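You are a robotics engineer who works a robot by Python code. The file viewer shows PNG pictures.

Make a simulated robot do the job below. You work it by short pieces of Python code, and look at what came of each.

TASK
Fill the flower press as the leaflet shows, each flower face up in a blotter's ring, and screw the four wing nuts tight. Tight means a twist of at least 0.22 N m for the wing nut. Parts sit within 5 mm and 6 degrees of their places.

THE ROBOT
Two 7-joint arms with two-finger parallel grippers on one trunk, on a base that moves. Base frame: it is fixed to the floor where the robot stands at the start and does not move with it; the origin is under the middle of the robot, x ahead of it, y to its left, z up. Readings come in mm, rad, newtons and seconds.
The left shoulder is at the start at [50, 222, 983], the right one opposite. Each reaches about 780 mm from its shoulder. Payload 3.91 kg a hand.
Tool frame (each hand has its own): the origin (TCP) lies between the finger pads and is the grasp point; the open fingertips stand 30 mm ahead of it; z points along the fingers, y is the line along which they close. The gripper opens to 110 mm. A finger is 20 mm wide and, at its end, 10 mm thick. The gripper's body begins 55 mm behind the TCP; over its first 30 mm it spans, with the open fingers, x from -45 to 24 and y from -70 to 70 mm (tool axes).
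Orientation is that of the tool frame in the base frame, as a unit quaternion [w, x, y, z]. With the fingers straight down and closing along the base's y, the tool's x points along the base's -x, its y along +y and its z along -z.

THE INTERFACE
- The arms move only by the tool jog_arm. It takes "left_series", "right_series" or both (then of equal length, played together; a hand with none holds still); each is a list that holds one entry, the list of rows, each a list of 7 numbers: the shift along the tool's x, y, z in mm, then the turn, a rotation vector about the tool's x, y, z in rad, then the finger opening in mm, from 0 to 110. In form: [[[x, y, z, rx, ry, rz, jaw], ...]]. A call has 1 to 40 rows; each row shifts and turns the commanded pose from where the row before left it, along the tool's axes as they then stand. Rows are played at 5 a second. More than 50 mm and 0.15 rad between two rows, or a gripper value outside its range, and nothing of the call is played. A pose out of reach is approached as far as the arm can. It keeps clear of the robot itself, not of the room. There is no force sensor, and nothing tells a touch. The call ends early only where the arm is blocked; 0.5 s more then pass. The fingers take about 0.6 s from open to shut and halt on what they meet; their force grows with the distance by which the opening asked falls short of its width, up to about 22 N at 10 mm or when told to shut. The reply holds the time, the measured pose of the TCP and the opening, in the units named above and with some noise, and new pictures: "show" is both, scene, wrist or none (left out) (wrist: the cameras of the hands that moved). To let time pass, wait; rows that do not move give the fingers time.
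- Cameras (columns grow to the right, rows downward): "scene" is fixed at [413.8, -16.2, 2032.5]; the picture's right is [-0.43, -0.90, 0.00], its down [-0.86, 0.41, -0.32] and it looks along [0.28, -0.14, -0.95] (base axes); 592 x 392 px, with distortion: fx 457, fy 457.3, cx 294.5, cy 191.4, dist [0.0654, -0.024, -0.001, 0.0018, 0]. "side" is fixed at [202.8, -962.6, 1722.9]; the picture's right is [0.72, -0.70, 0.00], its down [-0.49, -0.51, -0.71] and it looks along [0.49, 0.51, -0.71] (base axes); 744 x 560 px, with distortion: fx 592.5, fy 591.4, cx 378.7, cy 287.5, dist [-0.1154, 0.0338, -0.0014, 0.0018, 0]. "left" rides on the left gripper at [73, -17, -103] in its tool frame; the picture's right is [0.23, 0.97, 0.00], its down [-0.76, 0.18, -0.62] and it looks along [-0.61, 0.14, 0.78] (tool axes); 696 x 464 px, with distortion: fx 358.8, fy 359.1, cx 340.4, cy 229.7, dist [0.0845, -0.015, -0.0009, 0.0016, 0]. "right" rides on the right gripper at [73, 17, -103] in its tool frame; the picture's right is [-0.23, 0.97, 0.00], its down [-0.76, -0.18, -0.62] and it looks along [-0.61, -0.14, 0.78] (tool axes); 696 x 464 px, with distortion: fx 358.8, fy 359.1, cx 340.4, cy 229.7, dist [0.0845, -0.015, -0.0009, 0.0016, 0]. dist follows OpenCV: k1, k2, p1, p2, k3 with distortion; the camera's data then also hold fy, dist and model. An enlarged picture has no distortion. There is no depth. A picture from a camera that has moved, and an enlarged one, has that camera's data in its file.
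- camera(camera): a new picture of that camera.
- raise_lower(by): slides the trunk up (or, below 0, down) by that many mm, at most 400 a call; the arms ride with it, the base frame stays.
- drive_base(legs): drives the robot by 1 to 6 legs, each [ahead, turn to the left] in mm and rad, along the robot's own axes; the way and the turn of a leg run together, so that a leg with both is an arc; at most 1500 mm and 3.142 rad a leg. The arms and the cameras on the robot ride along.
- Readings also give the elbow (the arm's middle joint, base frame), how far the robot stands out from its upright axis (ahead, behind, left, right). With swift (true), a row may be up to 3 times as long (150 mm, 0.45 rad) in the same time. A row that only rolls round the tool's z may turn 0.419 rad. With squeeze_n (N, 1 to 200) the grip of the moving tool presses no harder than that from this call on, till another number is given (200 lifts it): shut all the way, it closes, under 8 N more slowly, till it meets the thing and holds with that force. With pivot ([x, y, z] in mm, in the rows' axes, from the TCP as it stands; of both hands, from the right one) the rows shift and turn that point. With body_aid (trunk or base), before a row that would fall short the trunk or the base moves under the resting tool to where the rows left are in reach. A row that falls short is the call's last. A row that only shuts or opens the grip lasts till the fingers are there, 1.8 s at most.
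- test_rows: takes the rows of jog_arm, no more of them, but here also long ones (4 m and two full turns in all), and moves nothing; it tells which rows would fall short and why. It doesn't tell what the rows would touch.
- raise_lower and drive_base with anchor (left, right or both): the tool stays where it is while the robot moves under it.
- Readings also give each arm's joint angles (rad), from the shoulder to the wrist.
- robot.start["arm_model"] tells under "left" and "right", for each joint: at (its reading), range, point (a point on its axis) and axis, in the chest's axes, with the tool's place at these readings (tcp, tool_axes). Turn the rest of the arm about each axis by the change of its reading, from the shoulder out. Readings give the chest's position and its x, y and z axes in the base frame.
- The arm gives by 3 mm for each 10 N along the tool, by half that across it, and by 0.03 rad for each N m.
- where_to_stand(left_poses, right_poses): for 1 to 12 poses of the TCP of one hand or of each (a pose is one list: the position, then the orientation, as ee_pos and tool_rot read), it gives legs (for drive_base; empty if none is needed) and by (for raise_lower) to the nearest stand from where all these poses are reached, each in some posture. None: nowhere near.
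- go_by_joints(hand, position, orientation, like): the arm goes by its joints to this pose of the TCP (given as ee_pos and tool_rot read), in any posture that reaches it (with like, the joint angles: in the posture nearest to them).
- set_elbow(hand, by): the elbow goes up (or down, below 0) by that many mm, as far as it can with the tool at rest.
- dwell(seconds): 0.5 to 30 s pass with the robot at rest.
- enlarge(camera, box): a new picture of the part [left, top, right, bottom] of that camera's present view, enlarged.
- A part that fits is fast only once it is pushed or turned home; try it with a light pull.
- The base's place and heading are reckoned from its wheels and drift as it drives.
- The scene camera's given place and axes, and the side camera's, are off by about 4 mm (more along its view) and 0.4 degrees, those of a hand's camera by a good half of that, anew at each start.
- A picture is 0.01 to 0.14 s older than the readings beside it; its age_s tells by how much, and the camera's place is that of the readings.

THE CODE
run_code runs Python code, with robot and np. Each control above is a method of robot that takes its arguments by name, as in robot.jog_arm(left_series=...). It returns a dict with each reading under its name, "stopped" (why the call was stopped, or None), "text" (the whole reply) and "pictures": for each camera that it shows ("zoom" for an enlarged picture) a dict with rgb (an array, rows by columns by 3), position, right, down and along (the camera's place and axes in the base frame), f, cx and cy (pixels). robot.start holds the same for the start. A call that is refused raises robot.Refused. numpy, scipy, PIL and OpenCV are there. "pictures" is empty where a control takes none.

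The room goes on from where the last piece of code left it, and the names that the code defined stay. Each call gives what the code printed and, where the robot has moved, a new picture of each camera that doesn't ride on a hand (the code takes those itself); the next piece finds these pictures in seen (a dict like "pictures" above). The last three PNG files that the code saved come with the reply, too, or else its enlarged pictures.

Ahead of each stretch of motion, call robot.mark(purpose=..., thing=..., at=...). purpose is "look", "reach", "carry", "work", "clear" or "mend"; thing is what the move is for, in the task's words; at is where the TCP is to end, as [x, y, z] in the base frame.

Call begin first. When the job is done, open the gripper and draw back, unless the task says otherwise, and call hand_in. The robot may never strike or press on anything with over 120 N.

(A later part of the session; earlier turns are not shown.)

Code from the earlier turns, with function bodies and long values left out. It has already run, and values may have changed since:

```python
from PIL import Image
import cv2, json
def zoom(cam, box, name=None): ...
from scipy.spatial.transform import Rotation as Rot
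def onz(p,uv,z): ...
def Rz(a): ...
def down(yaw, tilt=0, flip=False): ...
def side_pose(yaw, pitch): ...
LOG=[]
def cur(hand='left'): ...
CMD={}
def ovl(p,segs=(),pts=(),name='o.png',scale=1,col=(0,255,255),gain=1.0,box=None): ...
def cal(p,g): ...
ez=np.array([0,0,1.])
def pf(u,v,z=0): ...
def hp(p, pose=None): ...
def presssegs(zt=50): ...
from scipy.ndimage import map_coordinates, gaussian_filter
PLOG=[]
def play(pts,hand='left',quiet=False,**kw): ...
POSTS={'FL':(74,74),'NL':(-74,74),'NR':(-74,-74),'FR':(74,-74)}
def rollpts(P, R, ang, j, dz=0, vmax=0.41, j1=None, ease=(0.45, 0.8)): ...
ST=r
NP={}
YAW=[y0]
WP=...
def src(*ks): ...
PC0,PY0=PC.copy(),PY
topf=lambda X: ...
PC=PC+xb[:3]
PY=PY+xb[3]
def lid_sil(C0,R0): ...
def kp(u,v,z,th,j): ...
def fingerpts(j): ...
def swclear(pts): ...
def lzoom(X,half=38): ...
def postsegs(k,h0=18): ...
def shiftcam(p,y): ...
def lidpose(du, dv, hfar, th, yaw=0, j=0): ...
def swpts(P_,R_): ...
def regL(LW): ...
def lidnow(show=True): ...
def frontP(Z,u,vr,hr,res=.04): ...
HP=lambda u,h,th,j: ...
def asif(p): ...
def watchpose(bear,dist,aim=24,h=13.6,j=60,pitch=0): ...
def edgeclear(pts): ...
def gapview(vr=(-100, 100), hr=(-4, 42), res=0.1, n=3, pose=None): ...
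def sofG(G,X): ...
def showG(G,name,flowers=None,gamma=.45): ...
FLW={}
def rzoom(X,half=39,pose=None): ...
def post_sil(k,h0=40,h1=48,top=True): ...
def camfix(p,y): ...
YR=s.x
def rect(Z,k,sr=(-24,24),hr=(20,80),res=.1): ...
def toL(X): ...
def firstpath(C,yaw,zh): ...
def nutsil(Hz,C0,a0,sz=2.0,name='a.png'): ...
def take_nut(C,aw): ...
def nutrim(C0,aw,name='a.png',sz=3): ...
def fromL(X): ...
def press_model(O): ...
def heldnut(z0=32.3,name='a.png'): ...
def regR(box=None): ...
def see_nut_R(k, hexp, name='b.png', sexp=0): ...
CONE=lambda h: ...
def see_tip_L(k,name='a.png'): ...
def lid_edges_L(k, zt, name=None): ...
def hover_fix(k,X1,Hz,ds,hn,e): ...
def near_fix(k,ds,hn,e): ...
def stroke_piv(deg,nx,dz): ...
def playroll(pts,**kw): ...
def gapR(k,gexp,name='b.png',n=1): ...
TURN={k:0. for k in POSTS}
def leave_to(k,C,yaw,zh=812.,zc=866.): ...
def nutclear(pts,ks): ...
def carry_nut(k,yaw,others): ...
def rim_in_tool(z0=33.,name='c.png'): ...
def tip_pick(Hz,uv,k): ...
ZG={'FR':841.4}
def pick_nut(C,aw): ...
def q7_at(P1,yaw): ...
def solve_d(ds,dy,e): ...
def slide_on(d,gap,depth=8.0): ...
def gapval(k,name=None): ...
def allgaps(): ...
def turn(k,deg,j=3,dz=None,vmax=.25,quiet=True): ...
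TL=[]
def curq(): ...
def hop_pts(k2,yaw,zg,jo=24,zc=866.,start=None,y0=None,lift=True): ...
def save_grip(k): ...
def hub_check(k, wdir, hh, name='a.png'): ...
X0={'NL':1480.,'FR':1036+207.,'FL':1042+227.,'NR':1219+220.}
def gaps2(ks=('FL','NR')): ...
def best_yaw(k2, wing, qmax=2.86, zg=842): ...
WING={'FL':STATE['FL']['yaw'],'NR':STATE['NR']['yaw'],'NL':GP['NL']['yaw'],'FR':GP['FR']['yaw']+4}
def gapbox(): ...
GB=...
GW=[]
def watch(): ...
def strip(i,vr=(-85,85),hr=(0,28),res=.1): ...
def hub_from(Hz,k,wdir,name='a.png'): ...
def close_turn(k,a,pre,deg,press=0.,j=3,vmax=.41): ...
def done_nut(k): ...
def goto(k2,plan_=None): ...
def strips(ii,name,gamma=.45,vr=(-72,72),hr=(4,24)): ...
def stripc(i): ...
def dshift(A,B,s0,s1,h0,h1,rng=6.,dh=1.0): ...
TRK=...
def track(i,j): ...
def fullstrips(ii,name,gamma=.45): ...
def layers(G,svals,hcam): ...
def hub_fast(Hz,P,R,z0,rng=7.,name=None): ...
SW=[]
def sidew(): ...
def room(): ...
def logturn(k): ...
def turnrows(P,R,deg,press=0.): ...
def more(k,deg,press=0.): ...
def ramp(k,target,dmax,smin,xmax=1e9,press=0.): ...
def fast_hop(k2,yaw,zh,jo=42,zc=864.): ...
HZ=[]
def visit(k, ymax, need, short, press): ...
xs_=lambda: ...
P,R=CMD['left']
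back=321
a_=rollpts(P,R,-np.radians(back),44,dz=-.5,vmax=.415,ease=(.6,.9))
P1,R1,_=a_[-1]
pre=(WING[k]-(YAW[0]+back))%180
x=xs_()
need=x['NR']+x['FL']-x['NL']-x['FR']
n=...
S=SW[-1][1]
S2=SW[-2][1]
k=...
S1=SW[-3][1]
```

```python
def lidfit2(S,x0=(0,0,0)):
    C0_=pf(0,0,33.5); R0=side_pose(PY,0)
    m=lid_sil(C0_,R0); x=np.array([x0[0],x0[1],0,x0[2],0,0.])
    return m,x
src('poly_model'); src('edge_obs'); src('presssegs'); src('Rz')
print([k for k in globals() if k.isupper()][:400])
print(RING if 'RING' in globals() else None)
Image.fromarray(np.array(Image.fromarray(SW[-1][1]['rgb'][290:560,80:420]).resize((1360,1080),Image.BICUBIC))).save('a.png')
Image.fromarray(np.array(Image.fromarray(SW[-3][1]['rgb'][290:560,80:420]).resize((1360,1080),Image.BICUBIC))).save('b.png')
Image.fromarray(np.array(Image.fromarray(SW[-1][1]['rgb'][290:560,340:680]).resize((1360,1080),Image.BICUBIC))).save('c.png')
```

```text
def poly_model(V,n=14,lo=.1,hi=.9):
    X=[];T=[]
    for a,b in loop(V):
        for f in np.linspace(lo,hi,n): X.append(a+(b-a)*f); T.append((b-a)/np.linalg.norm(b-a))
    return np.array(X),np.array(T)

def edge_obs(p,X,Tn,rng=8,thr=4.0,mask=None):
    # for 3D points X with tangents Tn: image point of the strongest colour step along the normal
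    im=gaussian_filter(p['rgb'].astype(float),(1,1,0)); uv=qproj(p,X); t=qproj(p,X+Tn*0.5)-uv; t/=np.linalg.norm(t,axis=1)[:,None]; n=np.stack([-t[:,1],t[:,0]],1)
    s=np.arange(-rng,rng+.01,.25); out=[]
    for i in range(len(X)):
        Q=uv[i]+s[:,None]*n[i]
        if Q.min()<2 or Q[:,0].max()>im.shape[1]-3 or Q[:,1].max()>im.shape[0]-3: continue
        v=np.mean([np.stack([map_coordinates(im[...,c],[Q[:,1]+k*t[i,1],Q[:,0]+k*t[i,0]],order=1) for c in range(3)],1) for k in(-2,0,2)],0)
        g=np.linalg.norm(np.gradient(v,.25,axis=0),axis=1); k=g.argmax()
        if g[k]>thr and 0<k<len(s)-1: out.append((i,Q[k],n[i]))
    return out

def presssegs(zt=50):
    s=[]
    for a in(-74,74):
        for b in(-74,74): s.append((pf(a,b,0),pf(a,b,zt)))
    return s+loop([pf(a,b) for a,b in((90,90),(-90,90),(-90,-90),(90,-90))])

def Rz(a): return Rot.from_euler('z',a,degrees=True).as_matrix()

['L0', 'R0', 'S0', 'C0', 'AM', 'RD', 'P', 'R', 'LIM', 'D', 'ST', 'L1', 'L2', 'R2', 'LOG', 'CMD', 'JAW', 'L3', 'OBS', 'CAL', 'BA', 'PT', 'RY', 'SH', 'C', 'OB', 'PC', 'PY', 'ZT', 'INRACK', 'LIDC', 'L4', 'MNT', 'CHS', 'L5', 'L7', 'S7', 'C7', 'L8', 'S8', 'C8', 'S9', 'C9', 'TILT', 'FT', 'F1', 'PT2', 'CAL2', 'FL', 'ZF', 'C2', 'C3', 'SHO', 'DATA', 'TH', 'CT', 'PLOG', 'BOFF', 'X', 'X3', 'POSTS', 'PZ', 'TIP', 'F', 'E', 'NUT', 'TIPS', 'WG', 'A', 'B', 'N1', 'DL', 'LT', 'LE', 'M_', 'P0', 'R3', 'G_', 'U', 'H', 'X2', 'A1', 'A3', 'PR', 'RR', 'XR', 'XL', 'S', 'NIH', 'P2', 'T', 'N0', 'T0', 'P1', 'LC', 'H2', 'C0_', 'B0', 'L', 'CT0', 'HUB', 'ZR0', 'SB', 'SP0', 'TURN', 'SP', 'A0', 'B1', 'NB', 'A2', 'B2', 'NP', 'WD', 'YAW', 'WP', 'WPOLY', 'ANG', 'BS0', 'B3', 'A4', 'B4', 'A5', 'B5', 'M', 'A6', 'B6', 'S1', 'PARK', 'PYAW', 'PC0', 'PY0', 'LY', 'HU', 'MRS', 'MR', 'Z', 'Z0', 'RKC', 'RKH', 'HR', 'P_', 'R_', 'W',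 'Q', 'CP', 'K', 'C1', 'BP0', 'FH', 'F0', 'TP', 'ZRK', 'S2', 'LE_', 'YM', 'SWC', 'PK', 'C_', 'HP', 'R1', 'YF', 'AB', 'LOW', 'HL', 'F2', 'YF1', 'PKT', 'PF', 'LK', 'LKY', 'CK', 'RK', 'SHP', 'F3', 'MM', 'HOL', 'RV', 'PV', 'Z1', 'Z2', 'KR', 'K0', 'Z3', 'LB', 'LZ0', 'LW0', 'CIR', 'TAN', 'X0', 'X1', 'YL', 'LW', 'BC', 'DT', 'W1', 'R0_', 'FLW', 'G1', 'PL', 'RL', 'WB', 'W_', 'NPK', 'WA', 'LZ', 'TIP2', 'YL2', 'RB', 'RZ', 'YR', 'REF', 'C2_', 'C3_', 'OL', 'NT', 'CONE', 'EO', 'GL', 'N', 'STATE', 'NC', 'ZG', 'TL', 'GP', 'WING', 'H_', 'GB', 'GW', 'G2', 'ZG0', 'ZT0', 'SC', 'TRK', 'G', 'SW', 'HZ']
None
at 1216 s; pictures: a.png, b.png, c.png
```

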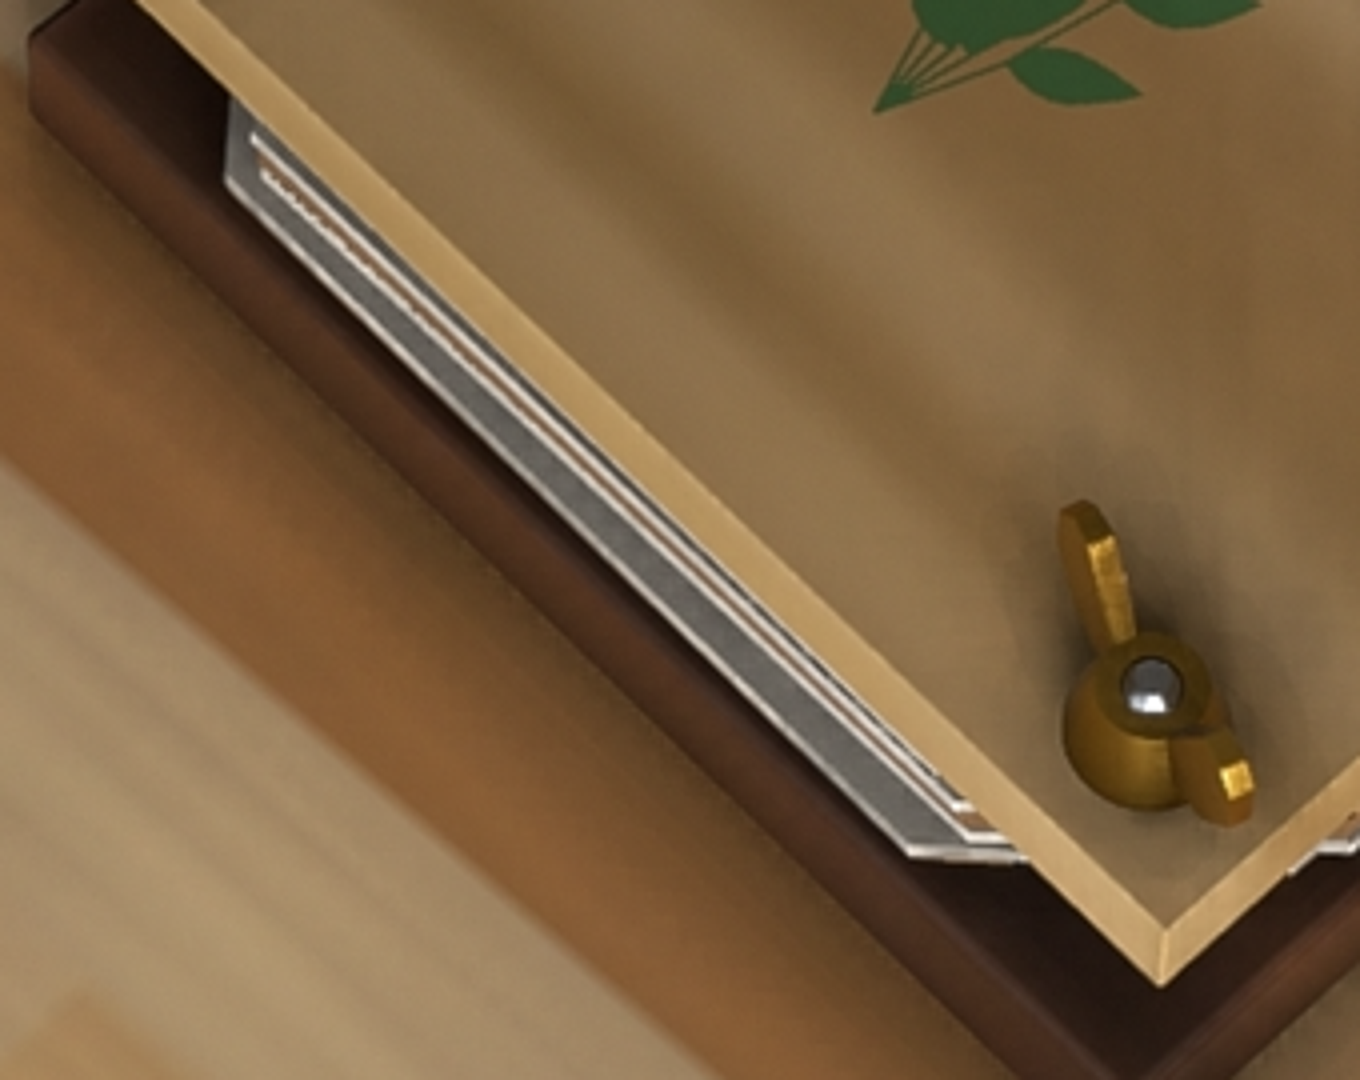

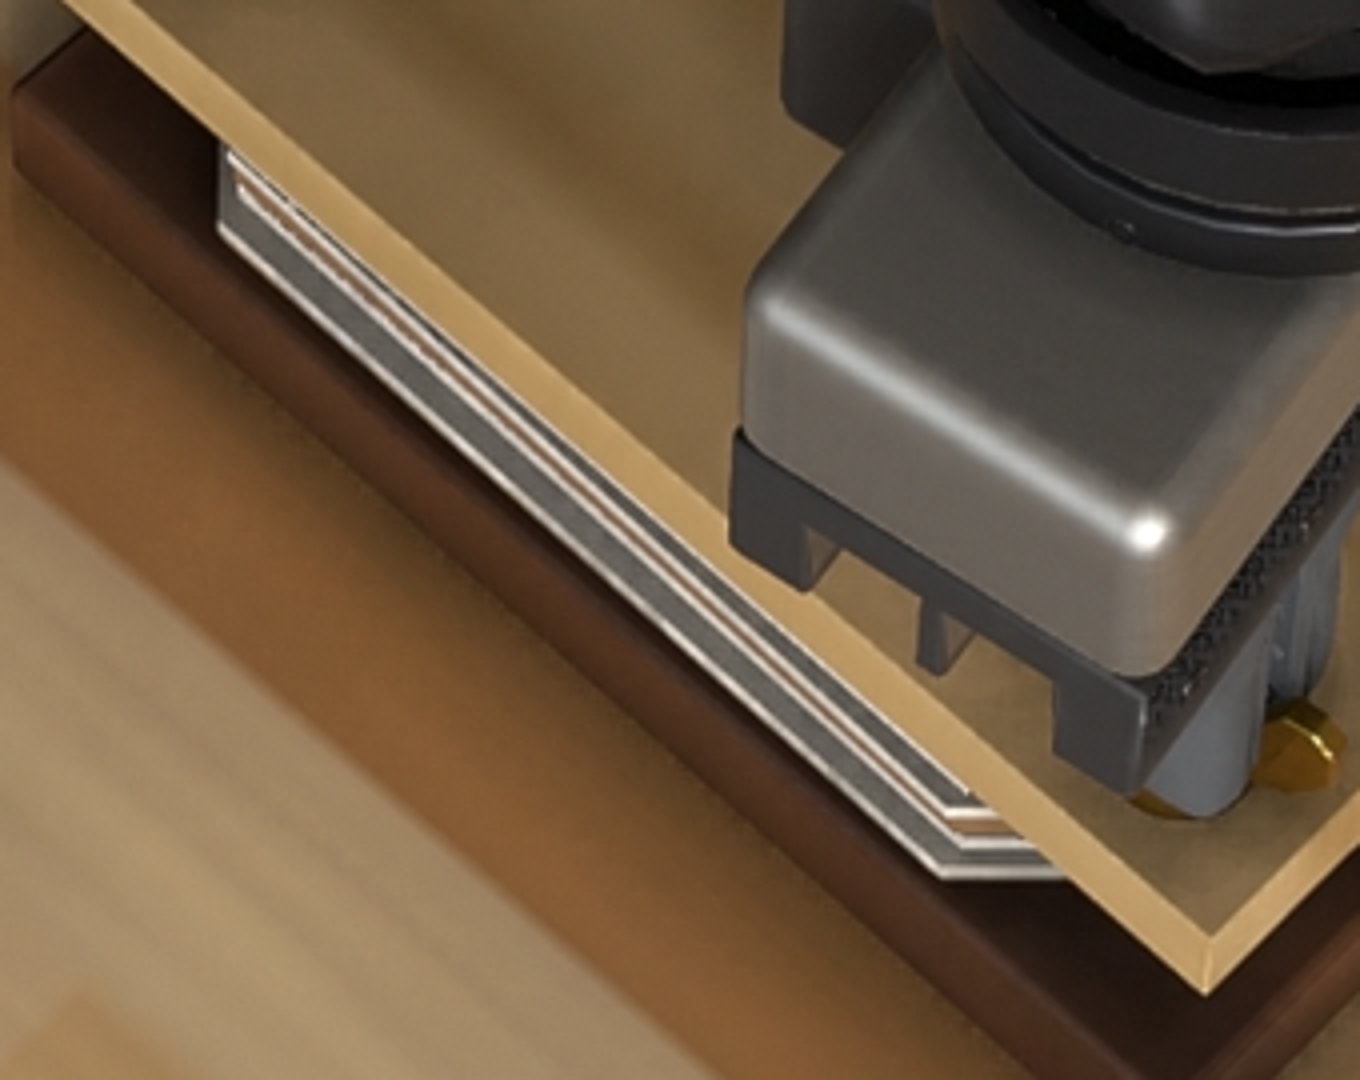

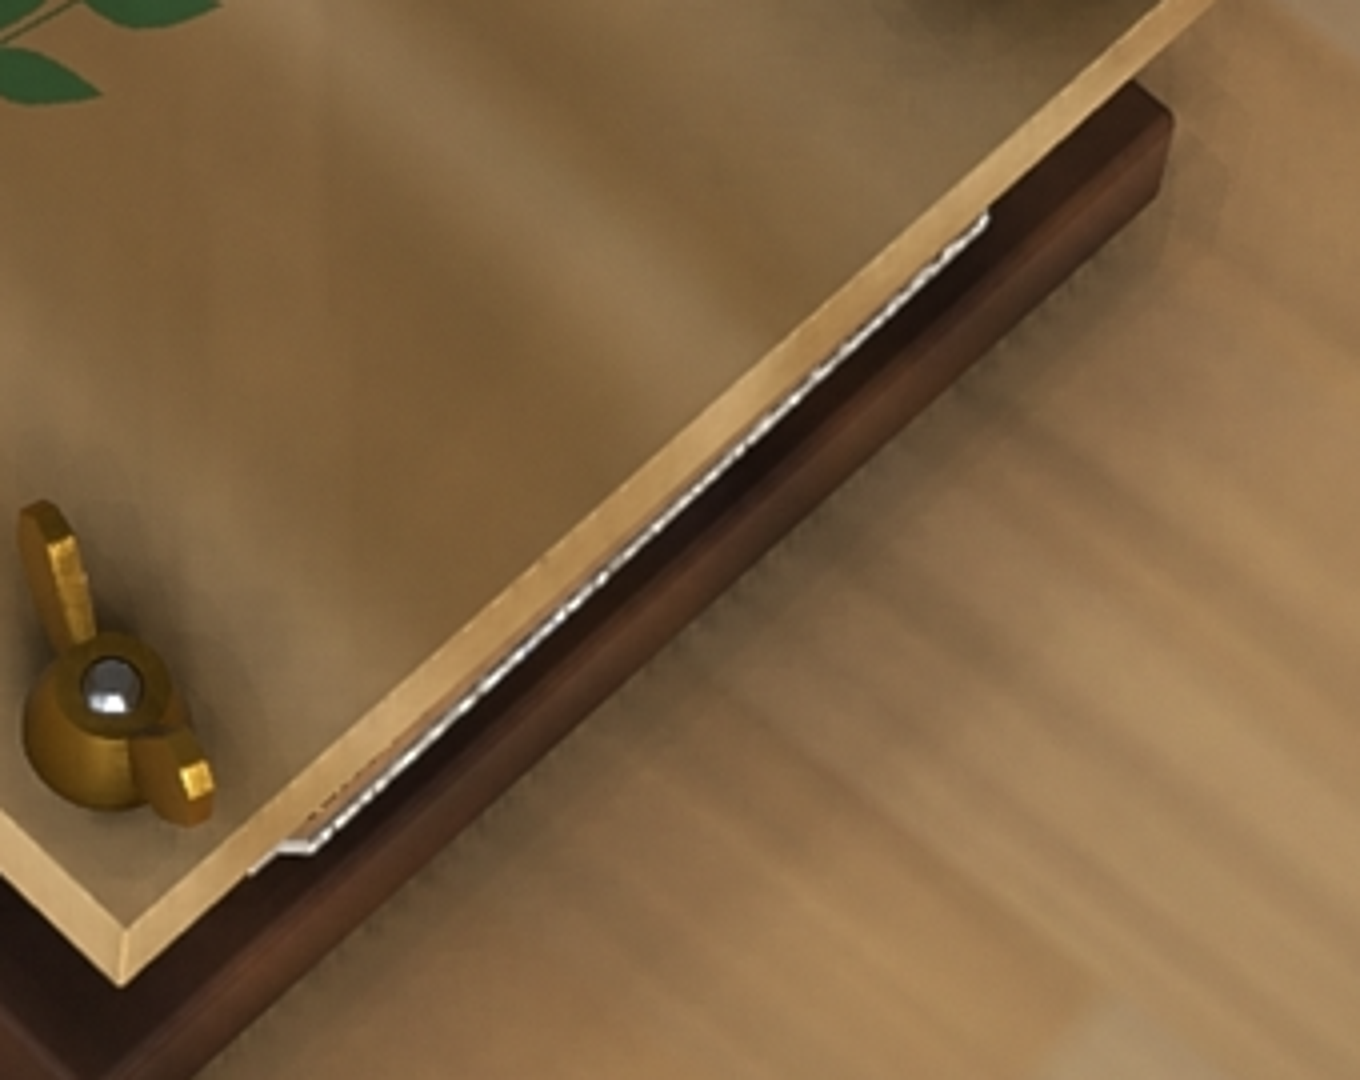

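```python
def pressfit(S,pts,h=49.5):
    A=np.array([POSTS[k] for k in pts],float); B=np.array([onz(S,uv,PC[2]+h)[:2] for uv in pts.values()])
    a,b=A-A.mean(0),B-B.mean(0); th=np.arctan2((a[:,0]*b[:,1]-a[:,1]*b[:,0]).sum(),(a*b).sum()); Rr=Rz(np.degrees(th))[:2,:2]; c=B.mean(0)-Rr@A.mean(0)
    return np.array([*c,PC[2]]),np.degrees(th),(B-(c+A@Rr.T)).round(2).tolist()
PF3=pressfit(SW[-1][1],dict(NL=(131.5,241),FL=(362.5,63.5),NR=(368,462))); print(PF3)
PF2=pressfit(SW[-2][1],dict(NL=(128,249),FR=(597,254),NR=(373,466))); print(PF2)
PF1=pressfit(SW[-3][1],dict(NL=(127,251),FR=(595,250))); print(PF1)
def inpf(S,PFx,uv,h): return (Rz(-PFx[1])@(onz(S,uv,PC[2]+h)-PFx[0]))[:2].round(1)
f=lambda x,y,ox=80:((x+.5)/4-.5+ox,(y+.5)/4-.5+290)
print('1216')
for nm,uv,h in [('low NL',f(225,176),5.5),('low NR',f(907,846),5.5),('midtop NL',f(250,133),17.),('midtop NR',f(955,801),17.),('midlow NL',f(260,170),11),('midlow NR',f(968,833),11),('midlow RN',f(312,846,340),11),('midlow RF',f(990,215,340),11),('lid NR',f(1162,932),39),('lid NRb',f(1162,988),27),('base NL',f(30,35),0),('base FR',f(1172,115,340),0)]:
    print(nm,inpf(SW[-1][1],PF3,uv,h))
print('1192')
for nm,uv,h in [('low NL',f(218,226),5.5),('low NR',f(942,874),5.5),('midtop NL',f(228,154),17.),('midtop NR',f(947,809),17.),('midlow NL',f(240,190),11),('midlow NR',f(960,842),11),('lid NR',f(1207,938),39),('lid NRb',f(1205,995),27),('base NL',f(14,90),0)]:
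    print(nm,inpf(SW[-3][1],PF1,uv,h))
print(CMD['right'][0], YR, strip(5)['o'])
```

```text
(array([ 690.231, -581.966,  758.2  ]), np.float64(-1.4844998621830643), [[-0.14, -0.02], [0.34, 0.19], [-0.2, -0.17]])
(array([ 688.298, -582.186,  758.2  ]), np.float64(0.23348356147655186), [[0.0, 0.39], [0.31, 0.01], [-0.31, -0.4]])
(array([ 688.438, -581.236,  758.2  ]), np.float64(1.083165878433874), [[-0.1, 0.09], [0.1, -0.09]])
1216
low NL [-86.6  57.9]
low NR [-87.8 -53.7]
midtop NL [-85.5  54.7]
midtop NR [-85.  -57.5]
midlow NL [-85.4  53.2]
midlow NR [-84.1 -59. ]
midlow RN [-54.8 -88. ]
midlow RF [ 57.9 -86.5]
lid NR [-88.7 -90.4]
lid NRb [-88.2 -90.8]
base NL [-88.5  89.8]
base FR [ 89.6 -88.5]
1192
low NL [-87.3  56.9]
low NR [-88.  -55.4]
midtop NL [-84.9  57.5]
midtop NR [-87.  -54.5]
midlow NL [-84.6  56. ]
midlow NR [-86.3 -56. ]
lid NR [-88.1 -90.8]
lid NRb [-87.8 -91.2]
base NL [-89.   88.9]
[ 462.99  -511.132  791.6  ] [-5.248 -0.043 -2.151  0.052  0.044 -0.357] [ 332.12  -523.289  772.147]
at 1216 s; pictures: none, as the robot has not moved
```

```python
def pfnew(PFx,u,v,z=0):
    c=PC+(PFx[0]-PF1[0]); return c+Rz(PY+PFx[1]-PF1[1])@np.array([u,v,z],float)
def showN(i,PFx,name,gamma=.4,ring=35.):
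    G=strip(i,(-85,85),(0,28),res=.08); im=np.ascontiguousarray(np.clip(255*(G['im']/255.)**gamma*1.15,0,255).astype(np.uint8))
    col=lambda s:int(round((G['s'][0]-s)/(G['s'][0]-G['s'][1]))); row=lambda h:int(round((G['h'][0]-h)/(G['h'][0]-G['h'][1])))
    out={}
    for k,(a,b) in POSTS.items():
        X=pfnew(PFx,np.sign(a)*ring,np.sign(b)*ring); w=(X-G['o'])*[1,1,0]; nn=np.cross(ez,w/np.linalg.norm(w)); out[k]=[round(sofG(G,X+sg*nn*23.3),1) for sg in(1,-1)]
        for s in out[k]:
            for h0 in(23.3,16.3,8,1): cv2.line(im,(col(s),row(h0-1)),(col(s),row(h0+1)),(0,160,255) if k[0]=='N' else (0,200,0),2)
        X=pfnew(PFx,a,b)
        for sg in(-1,1):
            s=sofG(G,X+sg*nn*3); cv2.line(im,(col(s),row(11)),(col(s),row(14)),(255,0,0),1)
    for s in range(-80,81,10): cv2.putText(im,str(s),(col(s)-8,row(12)),0,.4,(0,0,0),1); cv2.line(im,(col(s),row(13.5)),(col(s),row(15)),(0,0,0),1)
    W_=im.shape[1]//2; Image.fromarray(np.vstack([im[:,:W_],im[:,W_:2*W_]])).save(name); print(out)
showN(2,PF1,'a.png'); showN(4,PF2,'b.png'); showN(5,PF3,'c.png')
```

```text
{'FL': [np.float64(59.5), np.float64(16.0)], 'NL': [np.float64(58.5), np.float64(5.8)], 'NR': [np.float64(-18.8), np.float64(-69.7)], 'FR': [np.float64(-4.6), np.float64(-46.6)]}
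{'FL': [np.float64(58.1), np.float64(14.7)], 'NL': [np.float64(58.0), np.float64(5.4)], 'NR': [np.float64(-19.4), np.float64(-70.4)], 'FR': [np.float64(-6.0), np.float64(-48.1)]}
{'FL': [np.float64(57.3), np.float64(14.3)], 'NL': [np.float64(59.4), np.float64(7.2)], 'NR': [np.float64(-17.8), np.float64(-68.7)], 'FR': [np.float64(-6.6), np.float64(-48.5)]}
at 1216 s; pictures: a.png, b.png, c.png
```

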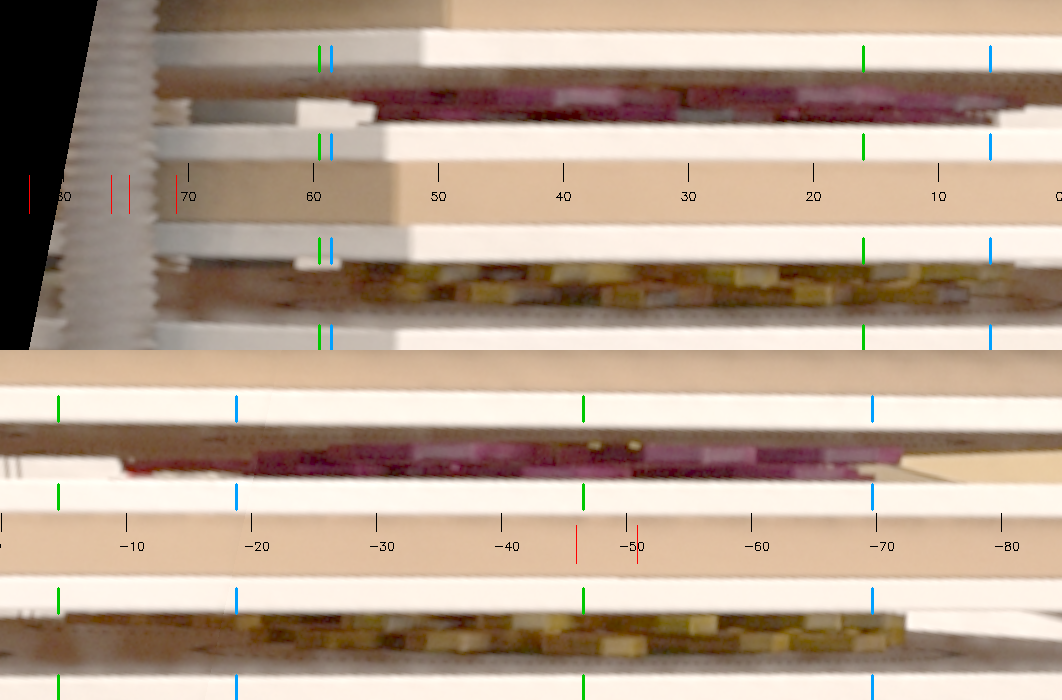

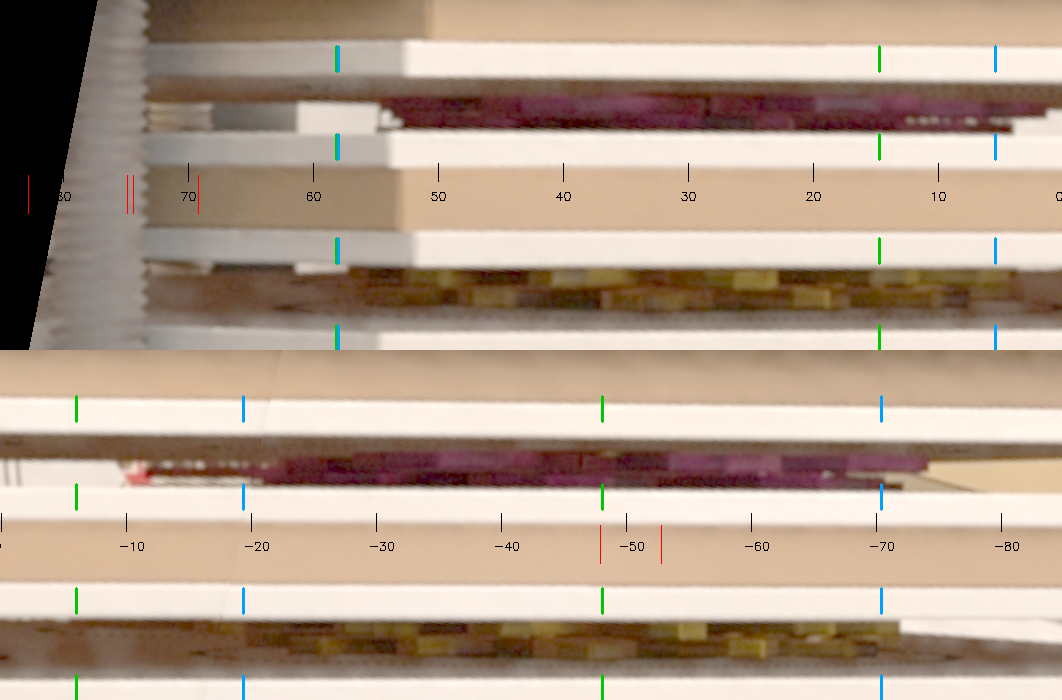

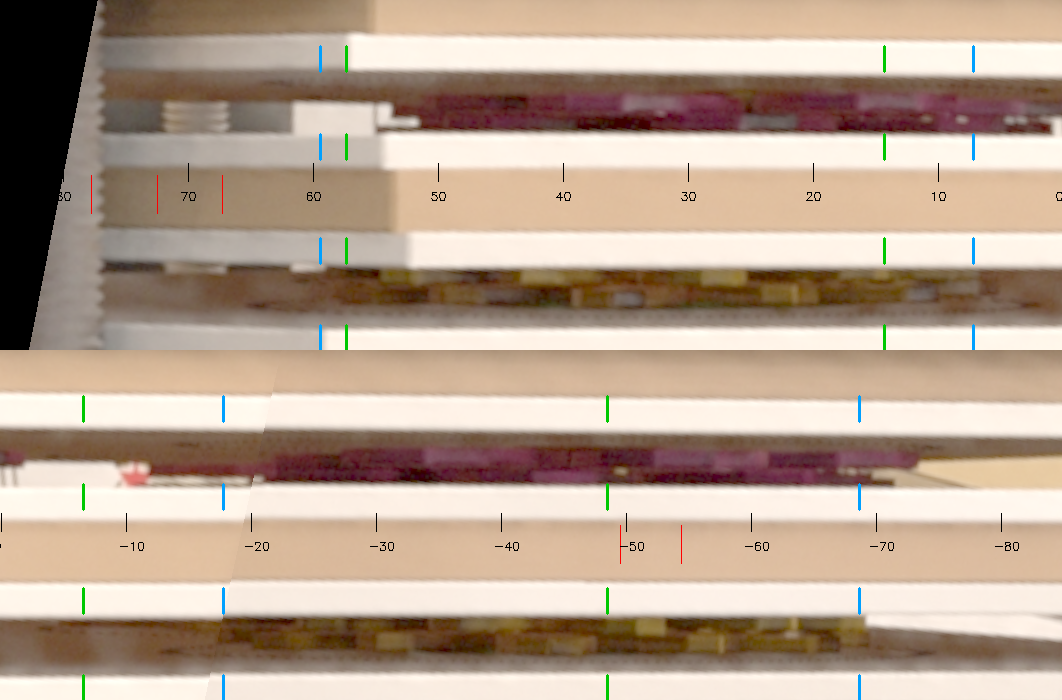

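```python
def edges(i,PFx,s0,s1):
    G=stripc(i); c=(G['s']<=s0)&(G['s']>=s1); pr=np.log(G['im'][:,c].mean(1)+6)[:,2]; g=np.gradient(gaussian_filter(pr,1.2)); hs=G['h']
    sm=(s0+s1)/2; X=PC+sm*G['e']; w=(X-G['o'])*[1,1,0]; n=Rz(PY+PFx[1]-PF1[1])[:,0]; lam=((pfnew(PFx,-86,0)-G['o'])@n)/(w@n); hc=G['o'][2]-PC[2]
    out=[]
    for h0,sg in((25.1,1),(22.3,-1),(17.6,1),(14.9,-1),(9.6,1),(6.8,-1),(2.1,1)):
        m=np.where(abs(hs-h0)<1.25)[0]; j=m[(sg*g[m]).argmax()]; y=sg*g[j-1:j+2]; d=.5*(y[0]-y[2])/(y[0]-2*y[1]+y[2]); out.append(hc+(hs[j]-d*.075-hc)*lam)
    return np.array(out),topf(G['o']+lam*w)[1]
np.set_printoptions(precision=2,suppress=True,linewidth=200)
for i,PFx in((0,PF1),(1,PF1),(2,PF1),(4,PF2),(5,PF3)):
    rows=[edges(i,PFx,s,s-12) for s in(48,30,10,-30,-50,-68)]; Hh=np.array([r[0] for r in rows]); v=np.array([r[1] for r in rows]); co=np.polyfit(v,Hh,1)
    print(GW[i][0],'h',co[1],'slope(mm/100mm, + = left higher)',co[0]*100)
```

```text
1177.3 h [22.54 20.31 17.11 14.91 11.03  8.48  5.  ] slope(mm/100mm, + = left higher) [0.43 0.48 0.38 0.36 0.4  1.18 0.16]
1181.5 h [22.44 20.21 17.01 14.82 10.94  8.34  4.88] slope(mm/100mm, + = left higher) [0.43 0.48 0.38 0.38 0.41 1.42 0.23]
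1192.4 h [22.34 20.11 16.92 14.72 10.84  7.99  4.82] slope(mm/100mm, + = left higher) [0.49 0.55 0.42 0.42 0.48 2.51 0.25]
1207.3 h [21.38 19.65 16.42 14.21 10.39  8.1   4.61] slope(mm/100mm, + = left higher) [ 0.83 -0.1   0.61  0.62  0.68  0.81  0.24]
1216.1 h [22.05 19.83 16.52 14.32 10.49  8.7   4.81] slope(mm/100mm, + = left higher) [ 0.6   0.63  0.22  0.18  0.19 -1.61 -0.06]
at 1216 s; pictures: none, as the robot has not moved
```

```python
for n in ['YF','YF1','PK','PKT','PF','STATE','NT','ANG','NC','FL','F1','F2','F3','LOW','HL','AB','PYAW','ZT0','ZG0']:
    s=repr(globals()[n]); print(n,s[:700]); 
print(len(LOG),len(PLOG)); print(repr(LOG[-1])[:600])
print([ (t[0],t[1],round(t[2]),t[3]) for t in TL])
```

```text
YF {'FL': array([10.95, 40.01]), 'FR': array([  8.85, -31.28]), 'NR': array([-49.37, -20.18]), 'NL': array([-66.53,  24.69])}
YF1 {'FL': array([33.29, 33.98]), 'FR': array([ 32.86, -35.84]), 'NR': array([-37.59, -35.49]), 'NL': array([-37.2 ,  34.64])}
PK {'FL': (30, 28), 'NL': (-4, 12), 'NR': (-40, -45), 'FR': (28, -38)}
PKT (array([-17.68,  -2.17,  86.51]), array([[-0., -1.,  0.],
       [ 0., -0., -1.],
       [ 1., -0.,  0.]]))
PF {'FR': array([ 27.64, -39.59]), 'NR': array([-35.06, -45.67]), 'NL': array([-8.5, 11.4]), 'FL': array([30.74, 35.28])}
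STATE {'FL': {'P': array([ 764.3 , -499.32,  842.02]), 'yaw': np.float64(-58.51389216314459), 'turn': 1042.0, 'q7': -2.779}, 'FR': {'P': array([ 769.39, -645.82,  841.72]), 'yaw': -54.0, 'turn': 1036.0, 'q7': -2.801}, 'NR': {'P': array([ 621.79, -651.49,  841.4 ]), 'yaw': 96.56318243608865, 'turn': 1219.0, 'q7': 0.347}}
NT array([-1.77, -1.12, 35.56])
ANG [(501.7, {'FR': array([ -0.79,  -0.91, 166.28]), 'NR': array([ -0.2 ,  -0.02, 105.59]), 'FL': array([  0.1 ,   0.  , 125.85])}), (511.1, {'FR': array([-1.01, -0.6 , -0.72]), 'NR': array([ -0.53,   0.42, 105.28]), 'FL': array([ -0.06,   0.23, 125.31])}), (623.5, {'NL': array([ 0.78,  1.3 , 44.16]), 'NR': array([-6.41,  2.34, 47.14]), 'FL': array([ -0.61,  -5.35, 123.32])})]
NC {'FL': array([ 782.5 , -457.25,  749.  ]), 'FR': array([ 734.85, -450.71,  749.  ]), 'NL': array([ 690.42, -443.67,  749.  ]), 'NR': array([ 641.92, -436.62,  749.  ])}
FL {'p1': array([872.98, 345.82, 759.85]), 'p2': array([797.95, 344.88, 759.85]), 'p3': array([802.5 , 256.94, 759.87]), 'p4': array([820.43,  98.18, 759.84]), 'y1': array([875.96, 260.18, 759.85]), 'y2': array([888.93, 193.61, 759.87]), 'y3': array([899.85, 107.72, 759.79]), 'y4': array([805.31, 177.37, 759.81])}
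F1 {'position': array([801.81, 193.02, 951.75]), 'right': array([ 0.76, -0.64,  0.12]), 'down': array([-0.65, -0.74,  0.16]), 'along': array([-0.02, -0.2 , -0.98]), 'f': 491.5, 'cx': 281.5, 'cy': 312.2, 'age_s': 0.106, 'rgb': array([[[ 56,  56,  52],
        [ 57,  55,  53],
        [ 57,  56,  53],
        ...,
        [ 85,  56,  30],
        [ 84,  56,  31],
        [ 83,  54,  29]],

       [[ 57,  56,  53],
        [ 59,  58,  55],
        [ 58,  57,  54],
        ...,
        [ 85,  56,  30],
        [ 87,  58,  32],
        [ 85,  56,  30]],

       [[ 58,  56,  54],
        [ 59,  57,  55],
        [ 59,  57,  55],
        ...,
        [ 88,  58,  32],
        [ 88,  58,  32],
        [
F2 array([35.43, 35.45])
F3 array([-34.94, -32.57])
LOW array([-8.3,  0. , 29. ])
HL 9.2
AB {'FL': (35, 35), 'FR': (35, -35), 'NR': (-35, -35), 'NL': (-35, 35)}
PYAW {'FR': 262, 'FL': 262, 'NL': 242, 'NR': 238}
ZT0 {'FL': 1042, 'FR': 1036, 'NR': 1219, 'NL': 1467}
ZG0 {'FR': 841.4, 'NR': 840.6, 'FL': 841.8, 'NL': 841.0}
366 297
('left', (array([ 768.4 , -650.52,  837.84]), array([[ 0.28,  0.96,  0.  ],
       [ 0.96, -0.28,  0.  ],
       [ 0.  ,  0.  , -1.  ]])), {'stopped': None, 'text': "time_s: 1216.1\nleft_ee_pos: [767.4, -652.2, 837.5]\nleft_tool_rot: [0.002, 0.793, 0.609, 0.001]\nleft_opening: 14.3\nleft_joint angles: [-0.927, 1.785, 0.482, 0.932, 1.957, -1.29, -0.576]\nleft_elbow: [663.1, -391.8, 1100.6]\nright_ee_pos: [462.4, -511.6, 792.6]\nright_tool_rot: [-0.355, 0.355, -0.611, 0.613]\nright_opening: 52.8\nright_joint angles: [0.578, -0.271, -1.576, 1.197, -1.356, -0.248, 0.375]\nright_elbow: [28.5, -325.
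[(1149.0, 'NL', 1502, 3.6), (1150.2, 'NL', 1537, 3.6), (1151.5, 'NL', 1577, 3.6), (1161.0, 'FR', 1301, 4.5), (1162.2, 'FR', 1346, 4.1), (1163.4, 'FR', 1391, 5.0), (1181.5, 'FL', 1400, 3.2), (1190.4, 'NR', 1509, 4.0), (1191.4, 'NR', 1542, 4.0), (1192.4, 'NR', 1575, 4.4), (1205.3, 'NR', 1734, 6.3), (1206.7, 'NR', 1799, 8.9), (1207.3, 'NR', 1815, 15.1), (1214.6, 'FR', 1568, 5.3), (1215.3, 'FR', 1600, 6.3), (1216.1, 'FR', 1632, 14.3)]
at 1216 s; pictures: none, as the robot has not moved
```

```python
def yawof(R): return np.degrees(np.arctan2(-R[0,1],R[1,1]))
prev=None
for pts,q0,r in PLOG:
    t=r['time_s']
    if 395<t<660:
        P=pts[-1][0]; uv=Rz(-PY0)@(P-PC0); k=('F' if uv[0]>0 else 'N')+('L' if uv[1]>0 else 'R')
        q=r['left_joint angles'][6]
        print(t,k,round(P[2],1),round(r['left_ee_pos'][2],1),'jaw',pts[-1][2],'open',r['left_opening'],'dq7',round(np.degrees(q-q0[6])),len(pts))
```

```text
398.7 FL 840.6 842.7 jaw 0 open 2.6 dq7 0 34
406.9 FL 840.1 840.8 jaw 0 open 2.6 dq7 0 34
413.6 NL 814.0 813.9 jaw 24.0 open 23.8 dq7 125 30
415.0 NL 788.6 788.5 jaw 16.0 open 15.9 dq7 -1 4
415.6 NL 788.6 788.3 jaw 0 open 2.8 dq7 0 1
416.8 NL 846.6 845.1 jaw 0.0 open 2.8 dq7 3 4
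426.6 FR 880.0 880.5 jaw 0.0 open 2.8 dq7 188 20
427.9 FR 852.4 850.9 jaw 0.0 open 2.8 dq7 0 4
428.7 FR 850.0 848.5 jaw 0 open 2.8 dq7 0 2
432.8 FR 844.6 843.6 jaw 0 open 2.8 dq7 -308 19
436.8 FR 844.0 843.9 jaw 44 open 44.4 dq7 318 17
441.1 FR 841.5 842.3 jaw 0 open 2.6 dq7 -318 18
449.3 FR 840.6 840.5 jaw 0 open 2.6 dq7 0 34
457.5 FR 840.4 840.5 jaw 0 open 2.6 dq7 1 34
461.7 FR 840.6 840.1 jaw 44 open 44.1 dq7 316 17
463.7 FR 840.3 840.0 jaw 3 open 3.4 dq7 -95 7
464.8 FR 840.2 840.1 jaw 3 open 3.4 dq7 -33 4
466.0 FR 840.1 840.0 jaw 3 open 3.4 dq7 -35 4
467.2 FR 840.0 840.0 jaw 3 open 3.4 dq7 -35 4
468.3 FR 839.9 840.0 jaw 3 open 3.4 dq7 -35 4
469.5 FR 839.8 840.0 jaw 3 open 3.4 dq7 -35 4
470.7 FR 839.7 840.0 jaw 3 open 3.4 dq7 -34 4
471.8 FR 839.6 840.0 jaw 3 open 3.4 dq7 -20 2
476.0 FR 839.6 839.6 jaw 44 open 43.7 dq7 322 17
476.9 FR 839.6 840.1 jaw 3 open 3.7 dq7 0 2
478.6 FR 839.5 841.4 jaw 3 open 3.0 dq7 -32 4
480.1 FR 839.4 841.4 jaw 3 open 3.2 dq7 -34 4
481.6 FR 839.3 839.9 jaw 3 open 4.4 dq7 -33 4
482.8 FR 839.2 839.8 jaw 3 open 5.2 dq7 -34 4
484.7 FR 839.1 839.7 jaw 3 open 6.1 dq7 -34 4
486.2 FR 839.0 840.1 jaw 3 open 6.8 dq7 -35 4
487.5 FR 839.0 840.0 jaw 3 open 8.4 dq7 -34 4
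488.9 FR 838.9 839.9 jaw 3 open 9.8 dq7 -36 4
493.9 FR 838.8 840.0 jaw 3 open 10.5 dq7 -24 3
501.7 NL 857.0 859.6 jaw 30.0 open 30.0 dq7 156 19
504.0 NL 841.1 840.0 jaw 26.0 open 25.9 dq7 0 3
504.8 NL 842.6 840.6 jaw 3 open 3.4 dq7 0 3
506.2 NL 842.4 840.8 jaw 3 open 5.6 dq7 -44 5
507.8 NL 842.3 840.7 jaw 3 open 6.3 dq7 -44 5
509.4 NL 842.2 840.8 jaw 3 open 5.8 dq7 -45 5
511.1 NL 842.1 843.0 jaw 3 open 5.5 dq7 -45 5
525.5 NL 842.1 841.3 jaw 44 open 43.6 dq7 318 17
526.9 NL 840.9 840.2 jaw 3 open 5.2 dq7 0 2
528.7 NL 840.6 840.6 jaw 3 open 8.5 dq7 -103 7
533.3 NL 838.0 841.7 jaw 3 open 3.4 dq7 0 1
534.6 NL 837.9 841.5 jaw 3 open 7.2 dq7 -32 4
535.9 NL 837.8 841.3 jaw 3 open 13.0 dq7 -31 4
546.5 NR 859.0 860.6 jaw 40.0 open 40.0 dq7 178 15
559.3 NR 841.4 840.5 jaw 40.0 open 40.0 dq7 -3 3
563.5 NR 840.5 841.0 jaw 3 open 3.6 dq7 -319 17
567.6 NR 840.5 839.4 jaw 44 open 43.6 dq7 317 17
568.1 NR 840.5 841.0 jaw 3 open 3.7 dq7 0 1
571.2 NR 839.9 839.1 jaw 3 open 8.1 dq7 -210 12
577.5 NR 840.4 839.3 jaw 3 open 4.8 dq7 199 11
582.1 FR 859.0 858.2 jaw 44.0 open 43.6 dq7 -307 18
583.1 FR 839.0 840.5 jaw 44.0 open 43.6 dq7 -2 3
587.3 FR 839.9 840.1 jaw 5 open 6.2 dq7 308 16
595.6 FR 840.9 841.2 jaw 0 open 2.5 dq7 0 34
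603.8 FR 841.9 844.9 jaw 0 open 2.5 dq7 0 34
611.8 FR 842.9 844.3 jaw 0 open 2.5 dq7 0 34
620.1 FR 843.9 845.2 jaw 0 open 2.5 dq7 0 34
620.7 FR 846.9 849.1 jaw 0 open 2.5 dq7 7 2
623.5 FL 783.3 784.5 jaw 0.0 open 2.5 dq7 -11 12
628.2 FL 862.0 863.2 jaw 22.0 open 22.4 dq7 -310 20
629.3 FL 840.2 842.0 jaw 16.0 open 16.1 dq7 1 4
633.1 FL 839.3 842.3 jaw 0 open 2.7 dq7 318 17
641.4 FL 840.3 842.8 jaw 0 open 2.7 dq7 1 34
649.4 FL 841.3 842.7 jaw 0 open 2.7 dq7 0 34
657.4 FL 842.7 845.2 jaw 0 open 2.7 dq7 0 34
658.1 FL 845.7 847.1 jaw 0 open 2.7 dq7 0 2
at 1216 s; pictures: none, as the robot has not moved
```

```python
NP['NL']=np.array([619.8,-502.8,0]); NP['FL']=np.array([768.3,-504.3,0]); WING['FL']-=2.6; WING['NL']-=2.6
def finish(k):
    for _ in range(9):
        h=[t for t in TL if t[1]==k][-2:]; op=ST['left_opening']; sl=(h[1][3]-h[0][3])/max(1,h[1][2]-h[0][2]); x=TURN[k]-X0[k]
        if op>=12.5 or (op>=10 and sl>=.17) or room()<9: break
        more(k,float(min(room(),24 if (op<7 and x<340) else (16 if op<7.8 else 12))))
    done_nut(k)
visit('FL',270,335-xs_()['FL'],0,2.5); finish('FL'); watch(); sidew()
visit('NL',240,335-xs_()['NL'],0,2.5); finish('NL'); watch()
P,R=CMD['left']; robot.mark(purpose='clear',thing='wing nut',at=[float(v) for v in P+ez*95])
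play([(P,R,20),(P+ez*6,R,26),(P+ez*18,R,34),(P+ez*45,R,42),(P+ez*78,R,42),(P+ez*95,R,42)],quiet=True)
watch(); sidew(); print(xs_(),[g[0] for g in GW])
n=len(GW); fullstrips([5,n-3,n-2,n-1],'a.png'); Image.fromarray(SW[-1][1]['rgb']).save('b.png')
```

```text
FL yaw 270 pre 31 hub [-0.2 -2.8 46.9] 2.02 1.0 q7 2.875
1223.3 FL x 335 opening 13.0 lag 0.58 dP [-1.8 -2.5  2.8] q7 -0.098
   NL yaw 240 pre 31 hub [-4.8  2.  49. ] 1.02 0.0 q7 2.887
Traceback (most recent call last):
  File "code386", line 9, in <module>
    visit('NL',240,335-xs_()['NL'],0,2.5); finish('NL'); watch()
    ~~~~~^^^^^^^^^^^^^^^^^^^^^^^^^^^^^^^^
  File "code376", line 29, in visit
    print('  ',k,'yaw',round(yaw),'pre',round(pre),'hub',a.round(1),round(q1,2),round(q2,2),'q7',ST['left_joint angles'][6]); assert q1>1.2 and q2>.6 and np.abs(a[:2]).max()<5.7
                                                                                                                                     ^^^^^^^^^^^^^^^^^^^^^^^^^^^^^^^^^^^^^^^^^^^^
AssertionError
at 1226 s; pictures: scene, side, 1913_zoom.png, 1914_zoom.png, 1916_zoom.png
```

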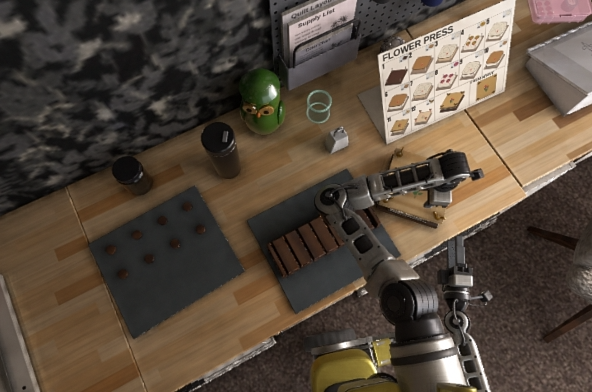

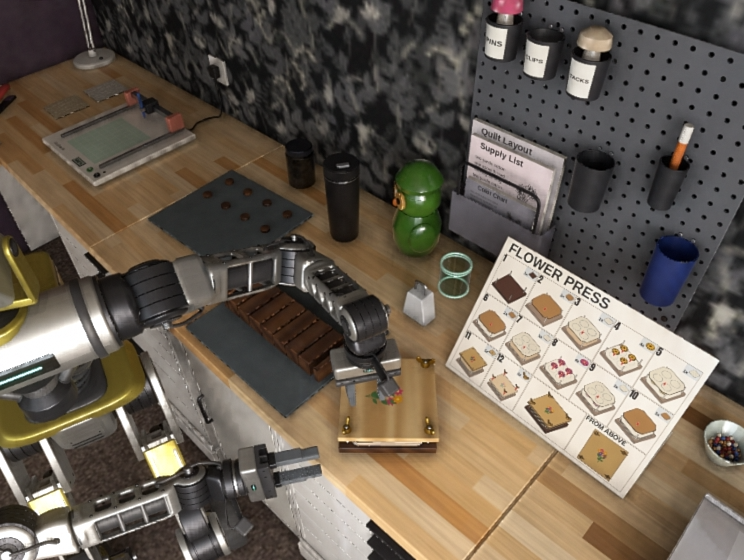

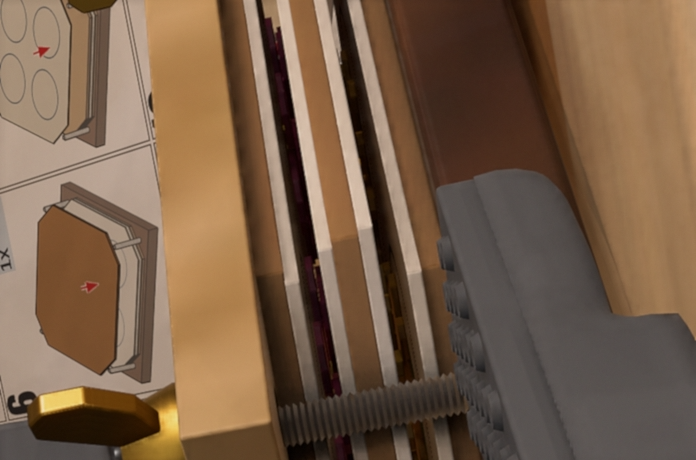

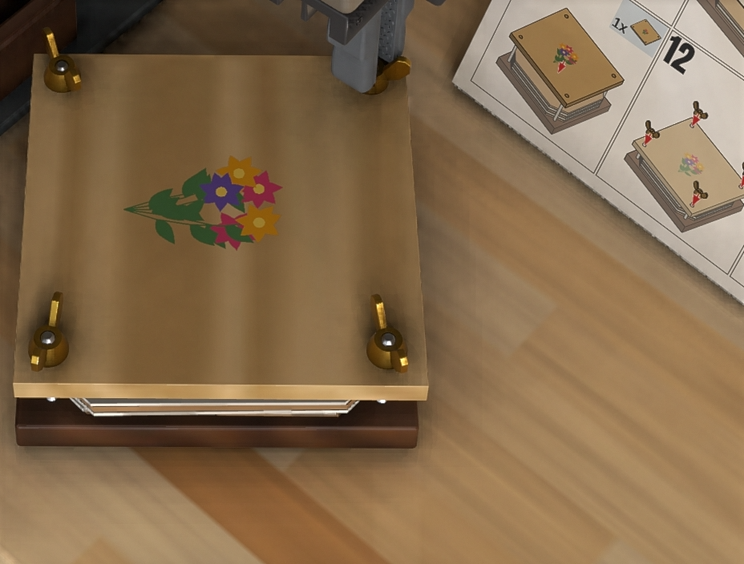

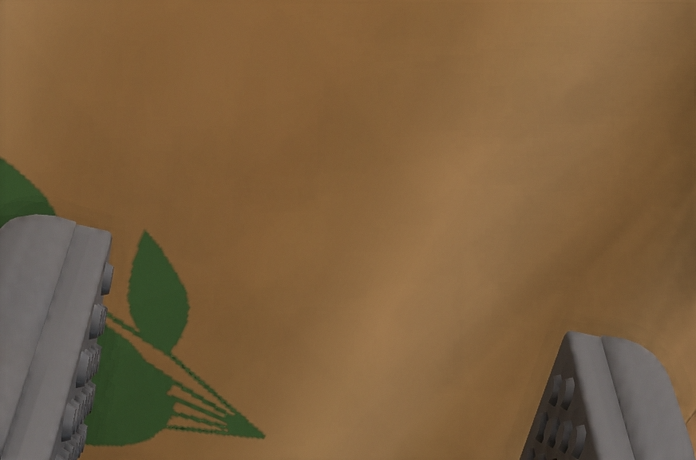

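```python
S=SW[-1][1]
PF4=pressfit(S,dict(NL=(61,68),NR=(48,340),FR=(387,341))); print(PF4, 'from start',(PF4[0]-PC0).round(1),PF4[1]-PY0)
print(GB); Zs=GW[-1][1]
Image.fromarray(np.vstack([np.clip(255*(z['rgb']/255.)**.5,0,255).astype(np.uint8) for z in Zs])).rotate(-90,expand=True).save('a.png')
Image.fromarray(np.array(Image.fromarray(S['rgb'][360:460,0:440]).resize((1760,400),Image.BICUBIC))).save('b.png')
print(ST['text'])
```

```text
(array([ 661.72, -516.29,  758.2 ]), np.float64(-44.40254787565972), [[0.27, 0.3], [0.03, -0.57], [-0.3, 0.28]]) from start [-23.6  79.4   0. ] -34.61254787565972
[(282, 0, 438, 104), (304, 91, 460, 195)]
time_s: 1226.2
left_ee_pos: [619.3, -502.2, 859.1]
left_tool_rot: [0.003, -0.499, 0.866, 0.0]
left_opening: 42.5
left_joint angles: [-0.705, 1.018, 0.969, 2.075, 1.276, -1.92, 2.887]
left_elbow: [674.5, -236.8, 956.4]
right_ee_pos: [462.7, -511.4, 792.6]
right_tool_rot: [-0.355, 0.355, -0.611, 0.612]
right_opening: 52.8
right_joint angles: [0.585, -0.271, -1.587, 1.196, -1.361, -0.257, 0.393]
right_elbow: [27.4, -327.9, 838.7]
left joints allow a turn about the tool's z of: [5.934, 0.0]
trunk travel left (down, up): [-313.0, 170.0]
robot x, y, heading: [196.0, -157.9, -1.81]
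stands out: [347.0, 293.0, 555.0, 293.0]
chest position: [194.3, -156.2, 1072.1]
chest axes: [[-0.2341, -0.9722, 0.0], [0.9722, -0.2341, 0.0], [0.0, 0.0, 1.0]]
at 1226 s; pictures: a.png, b.png
```

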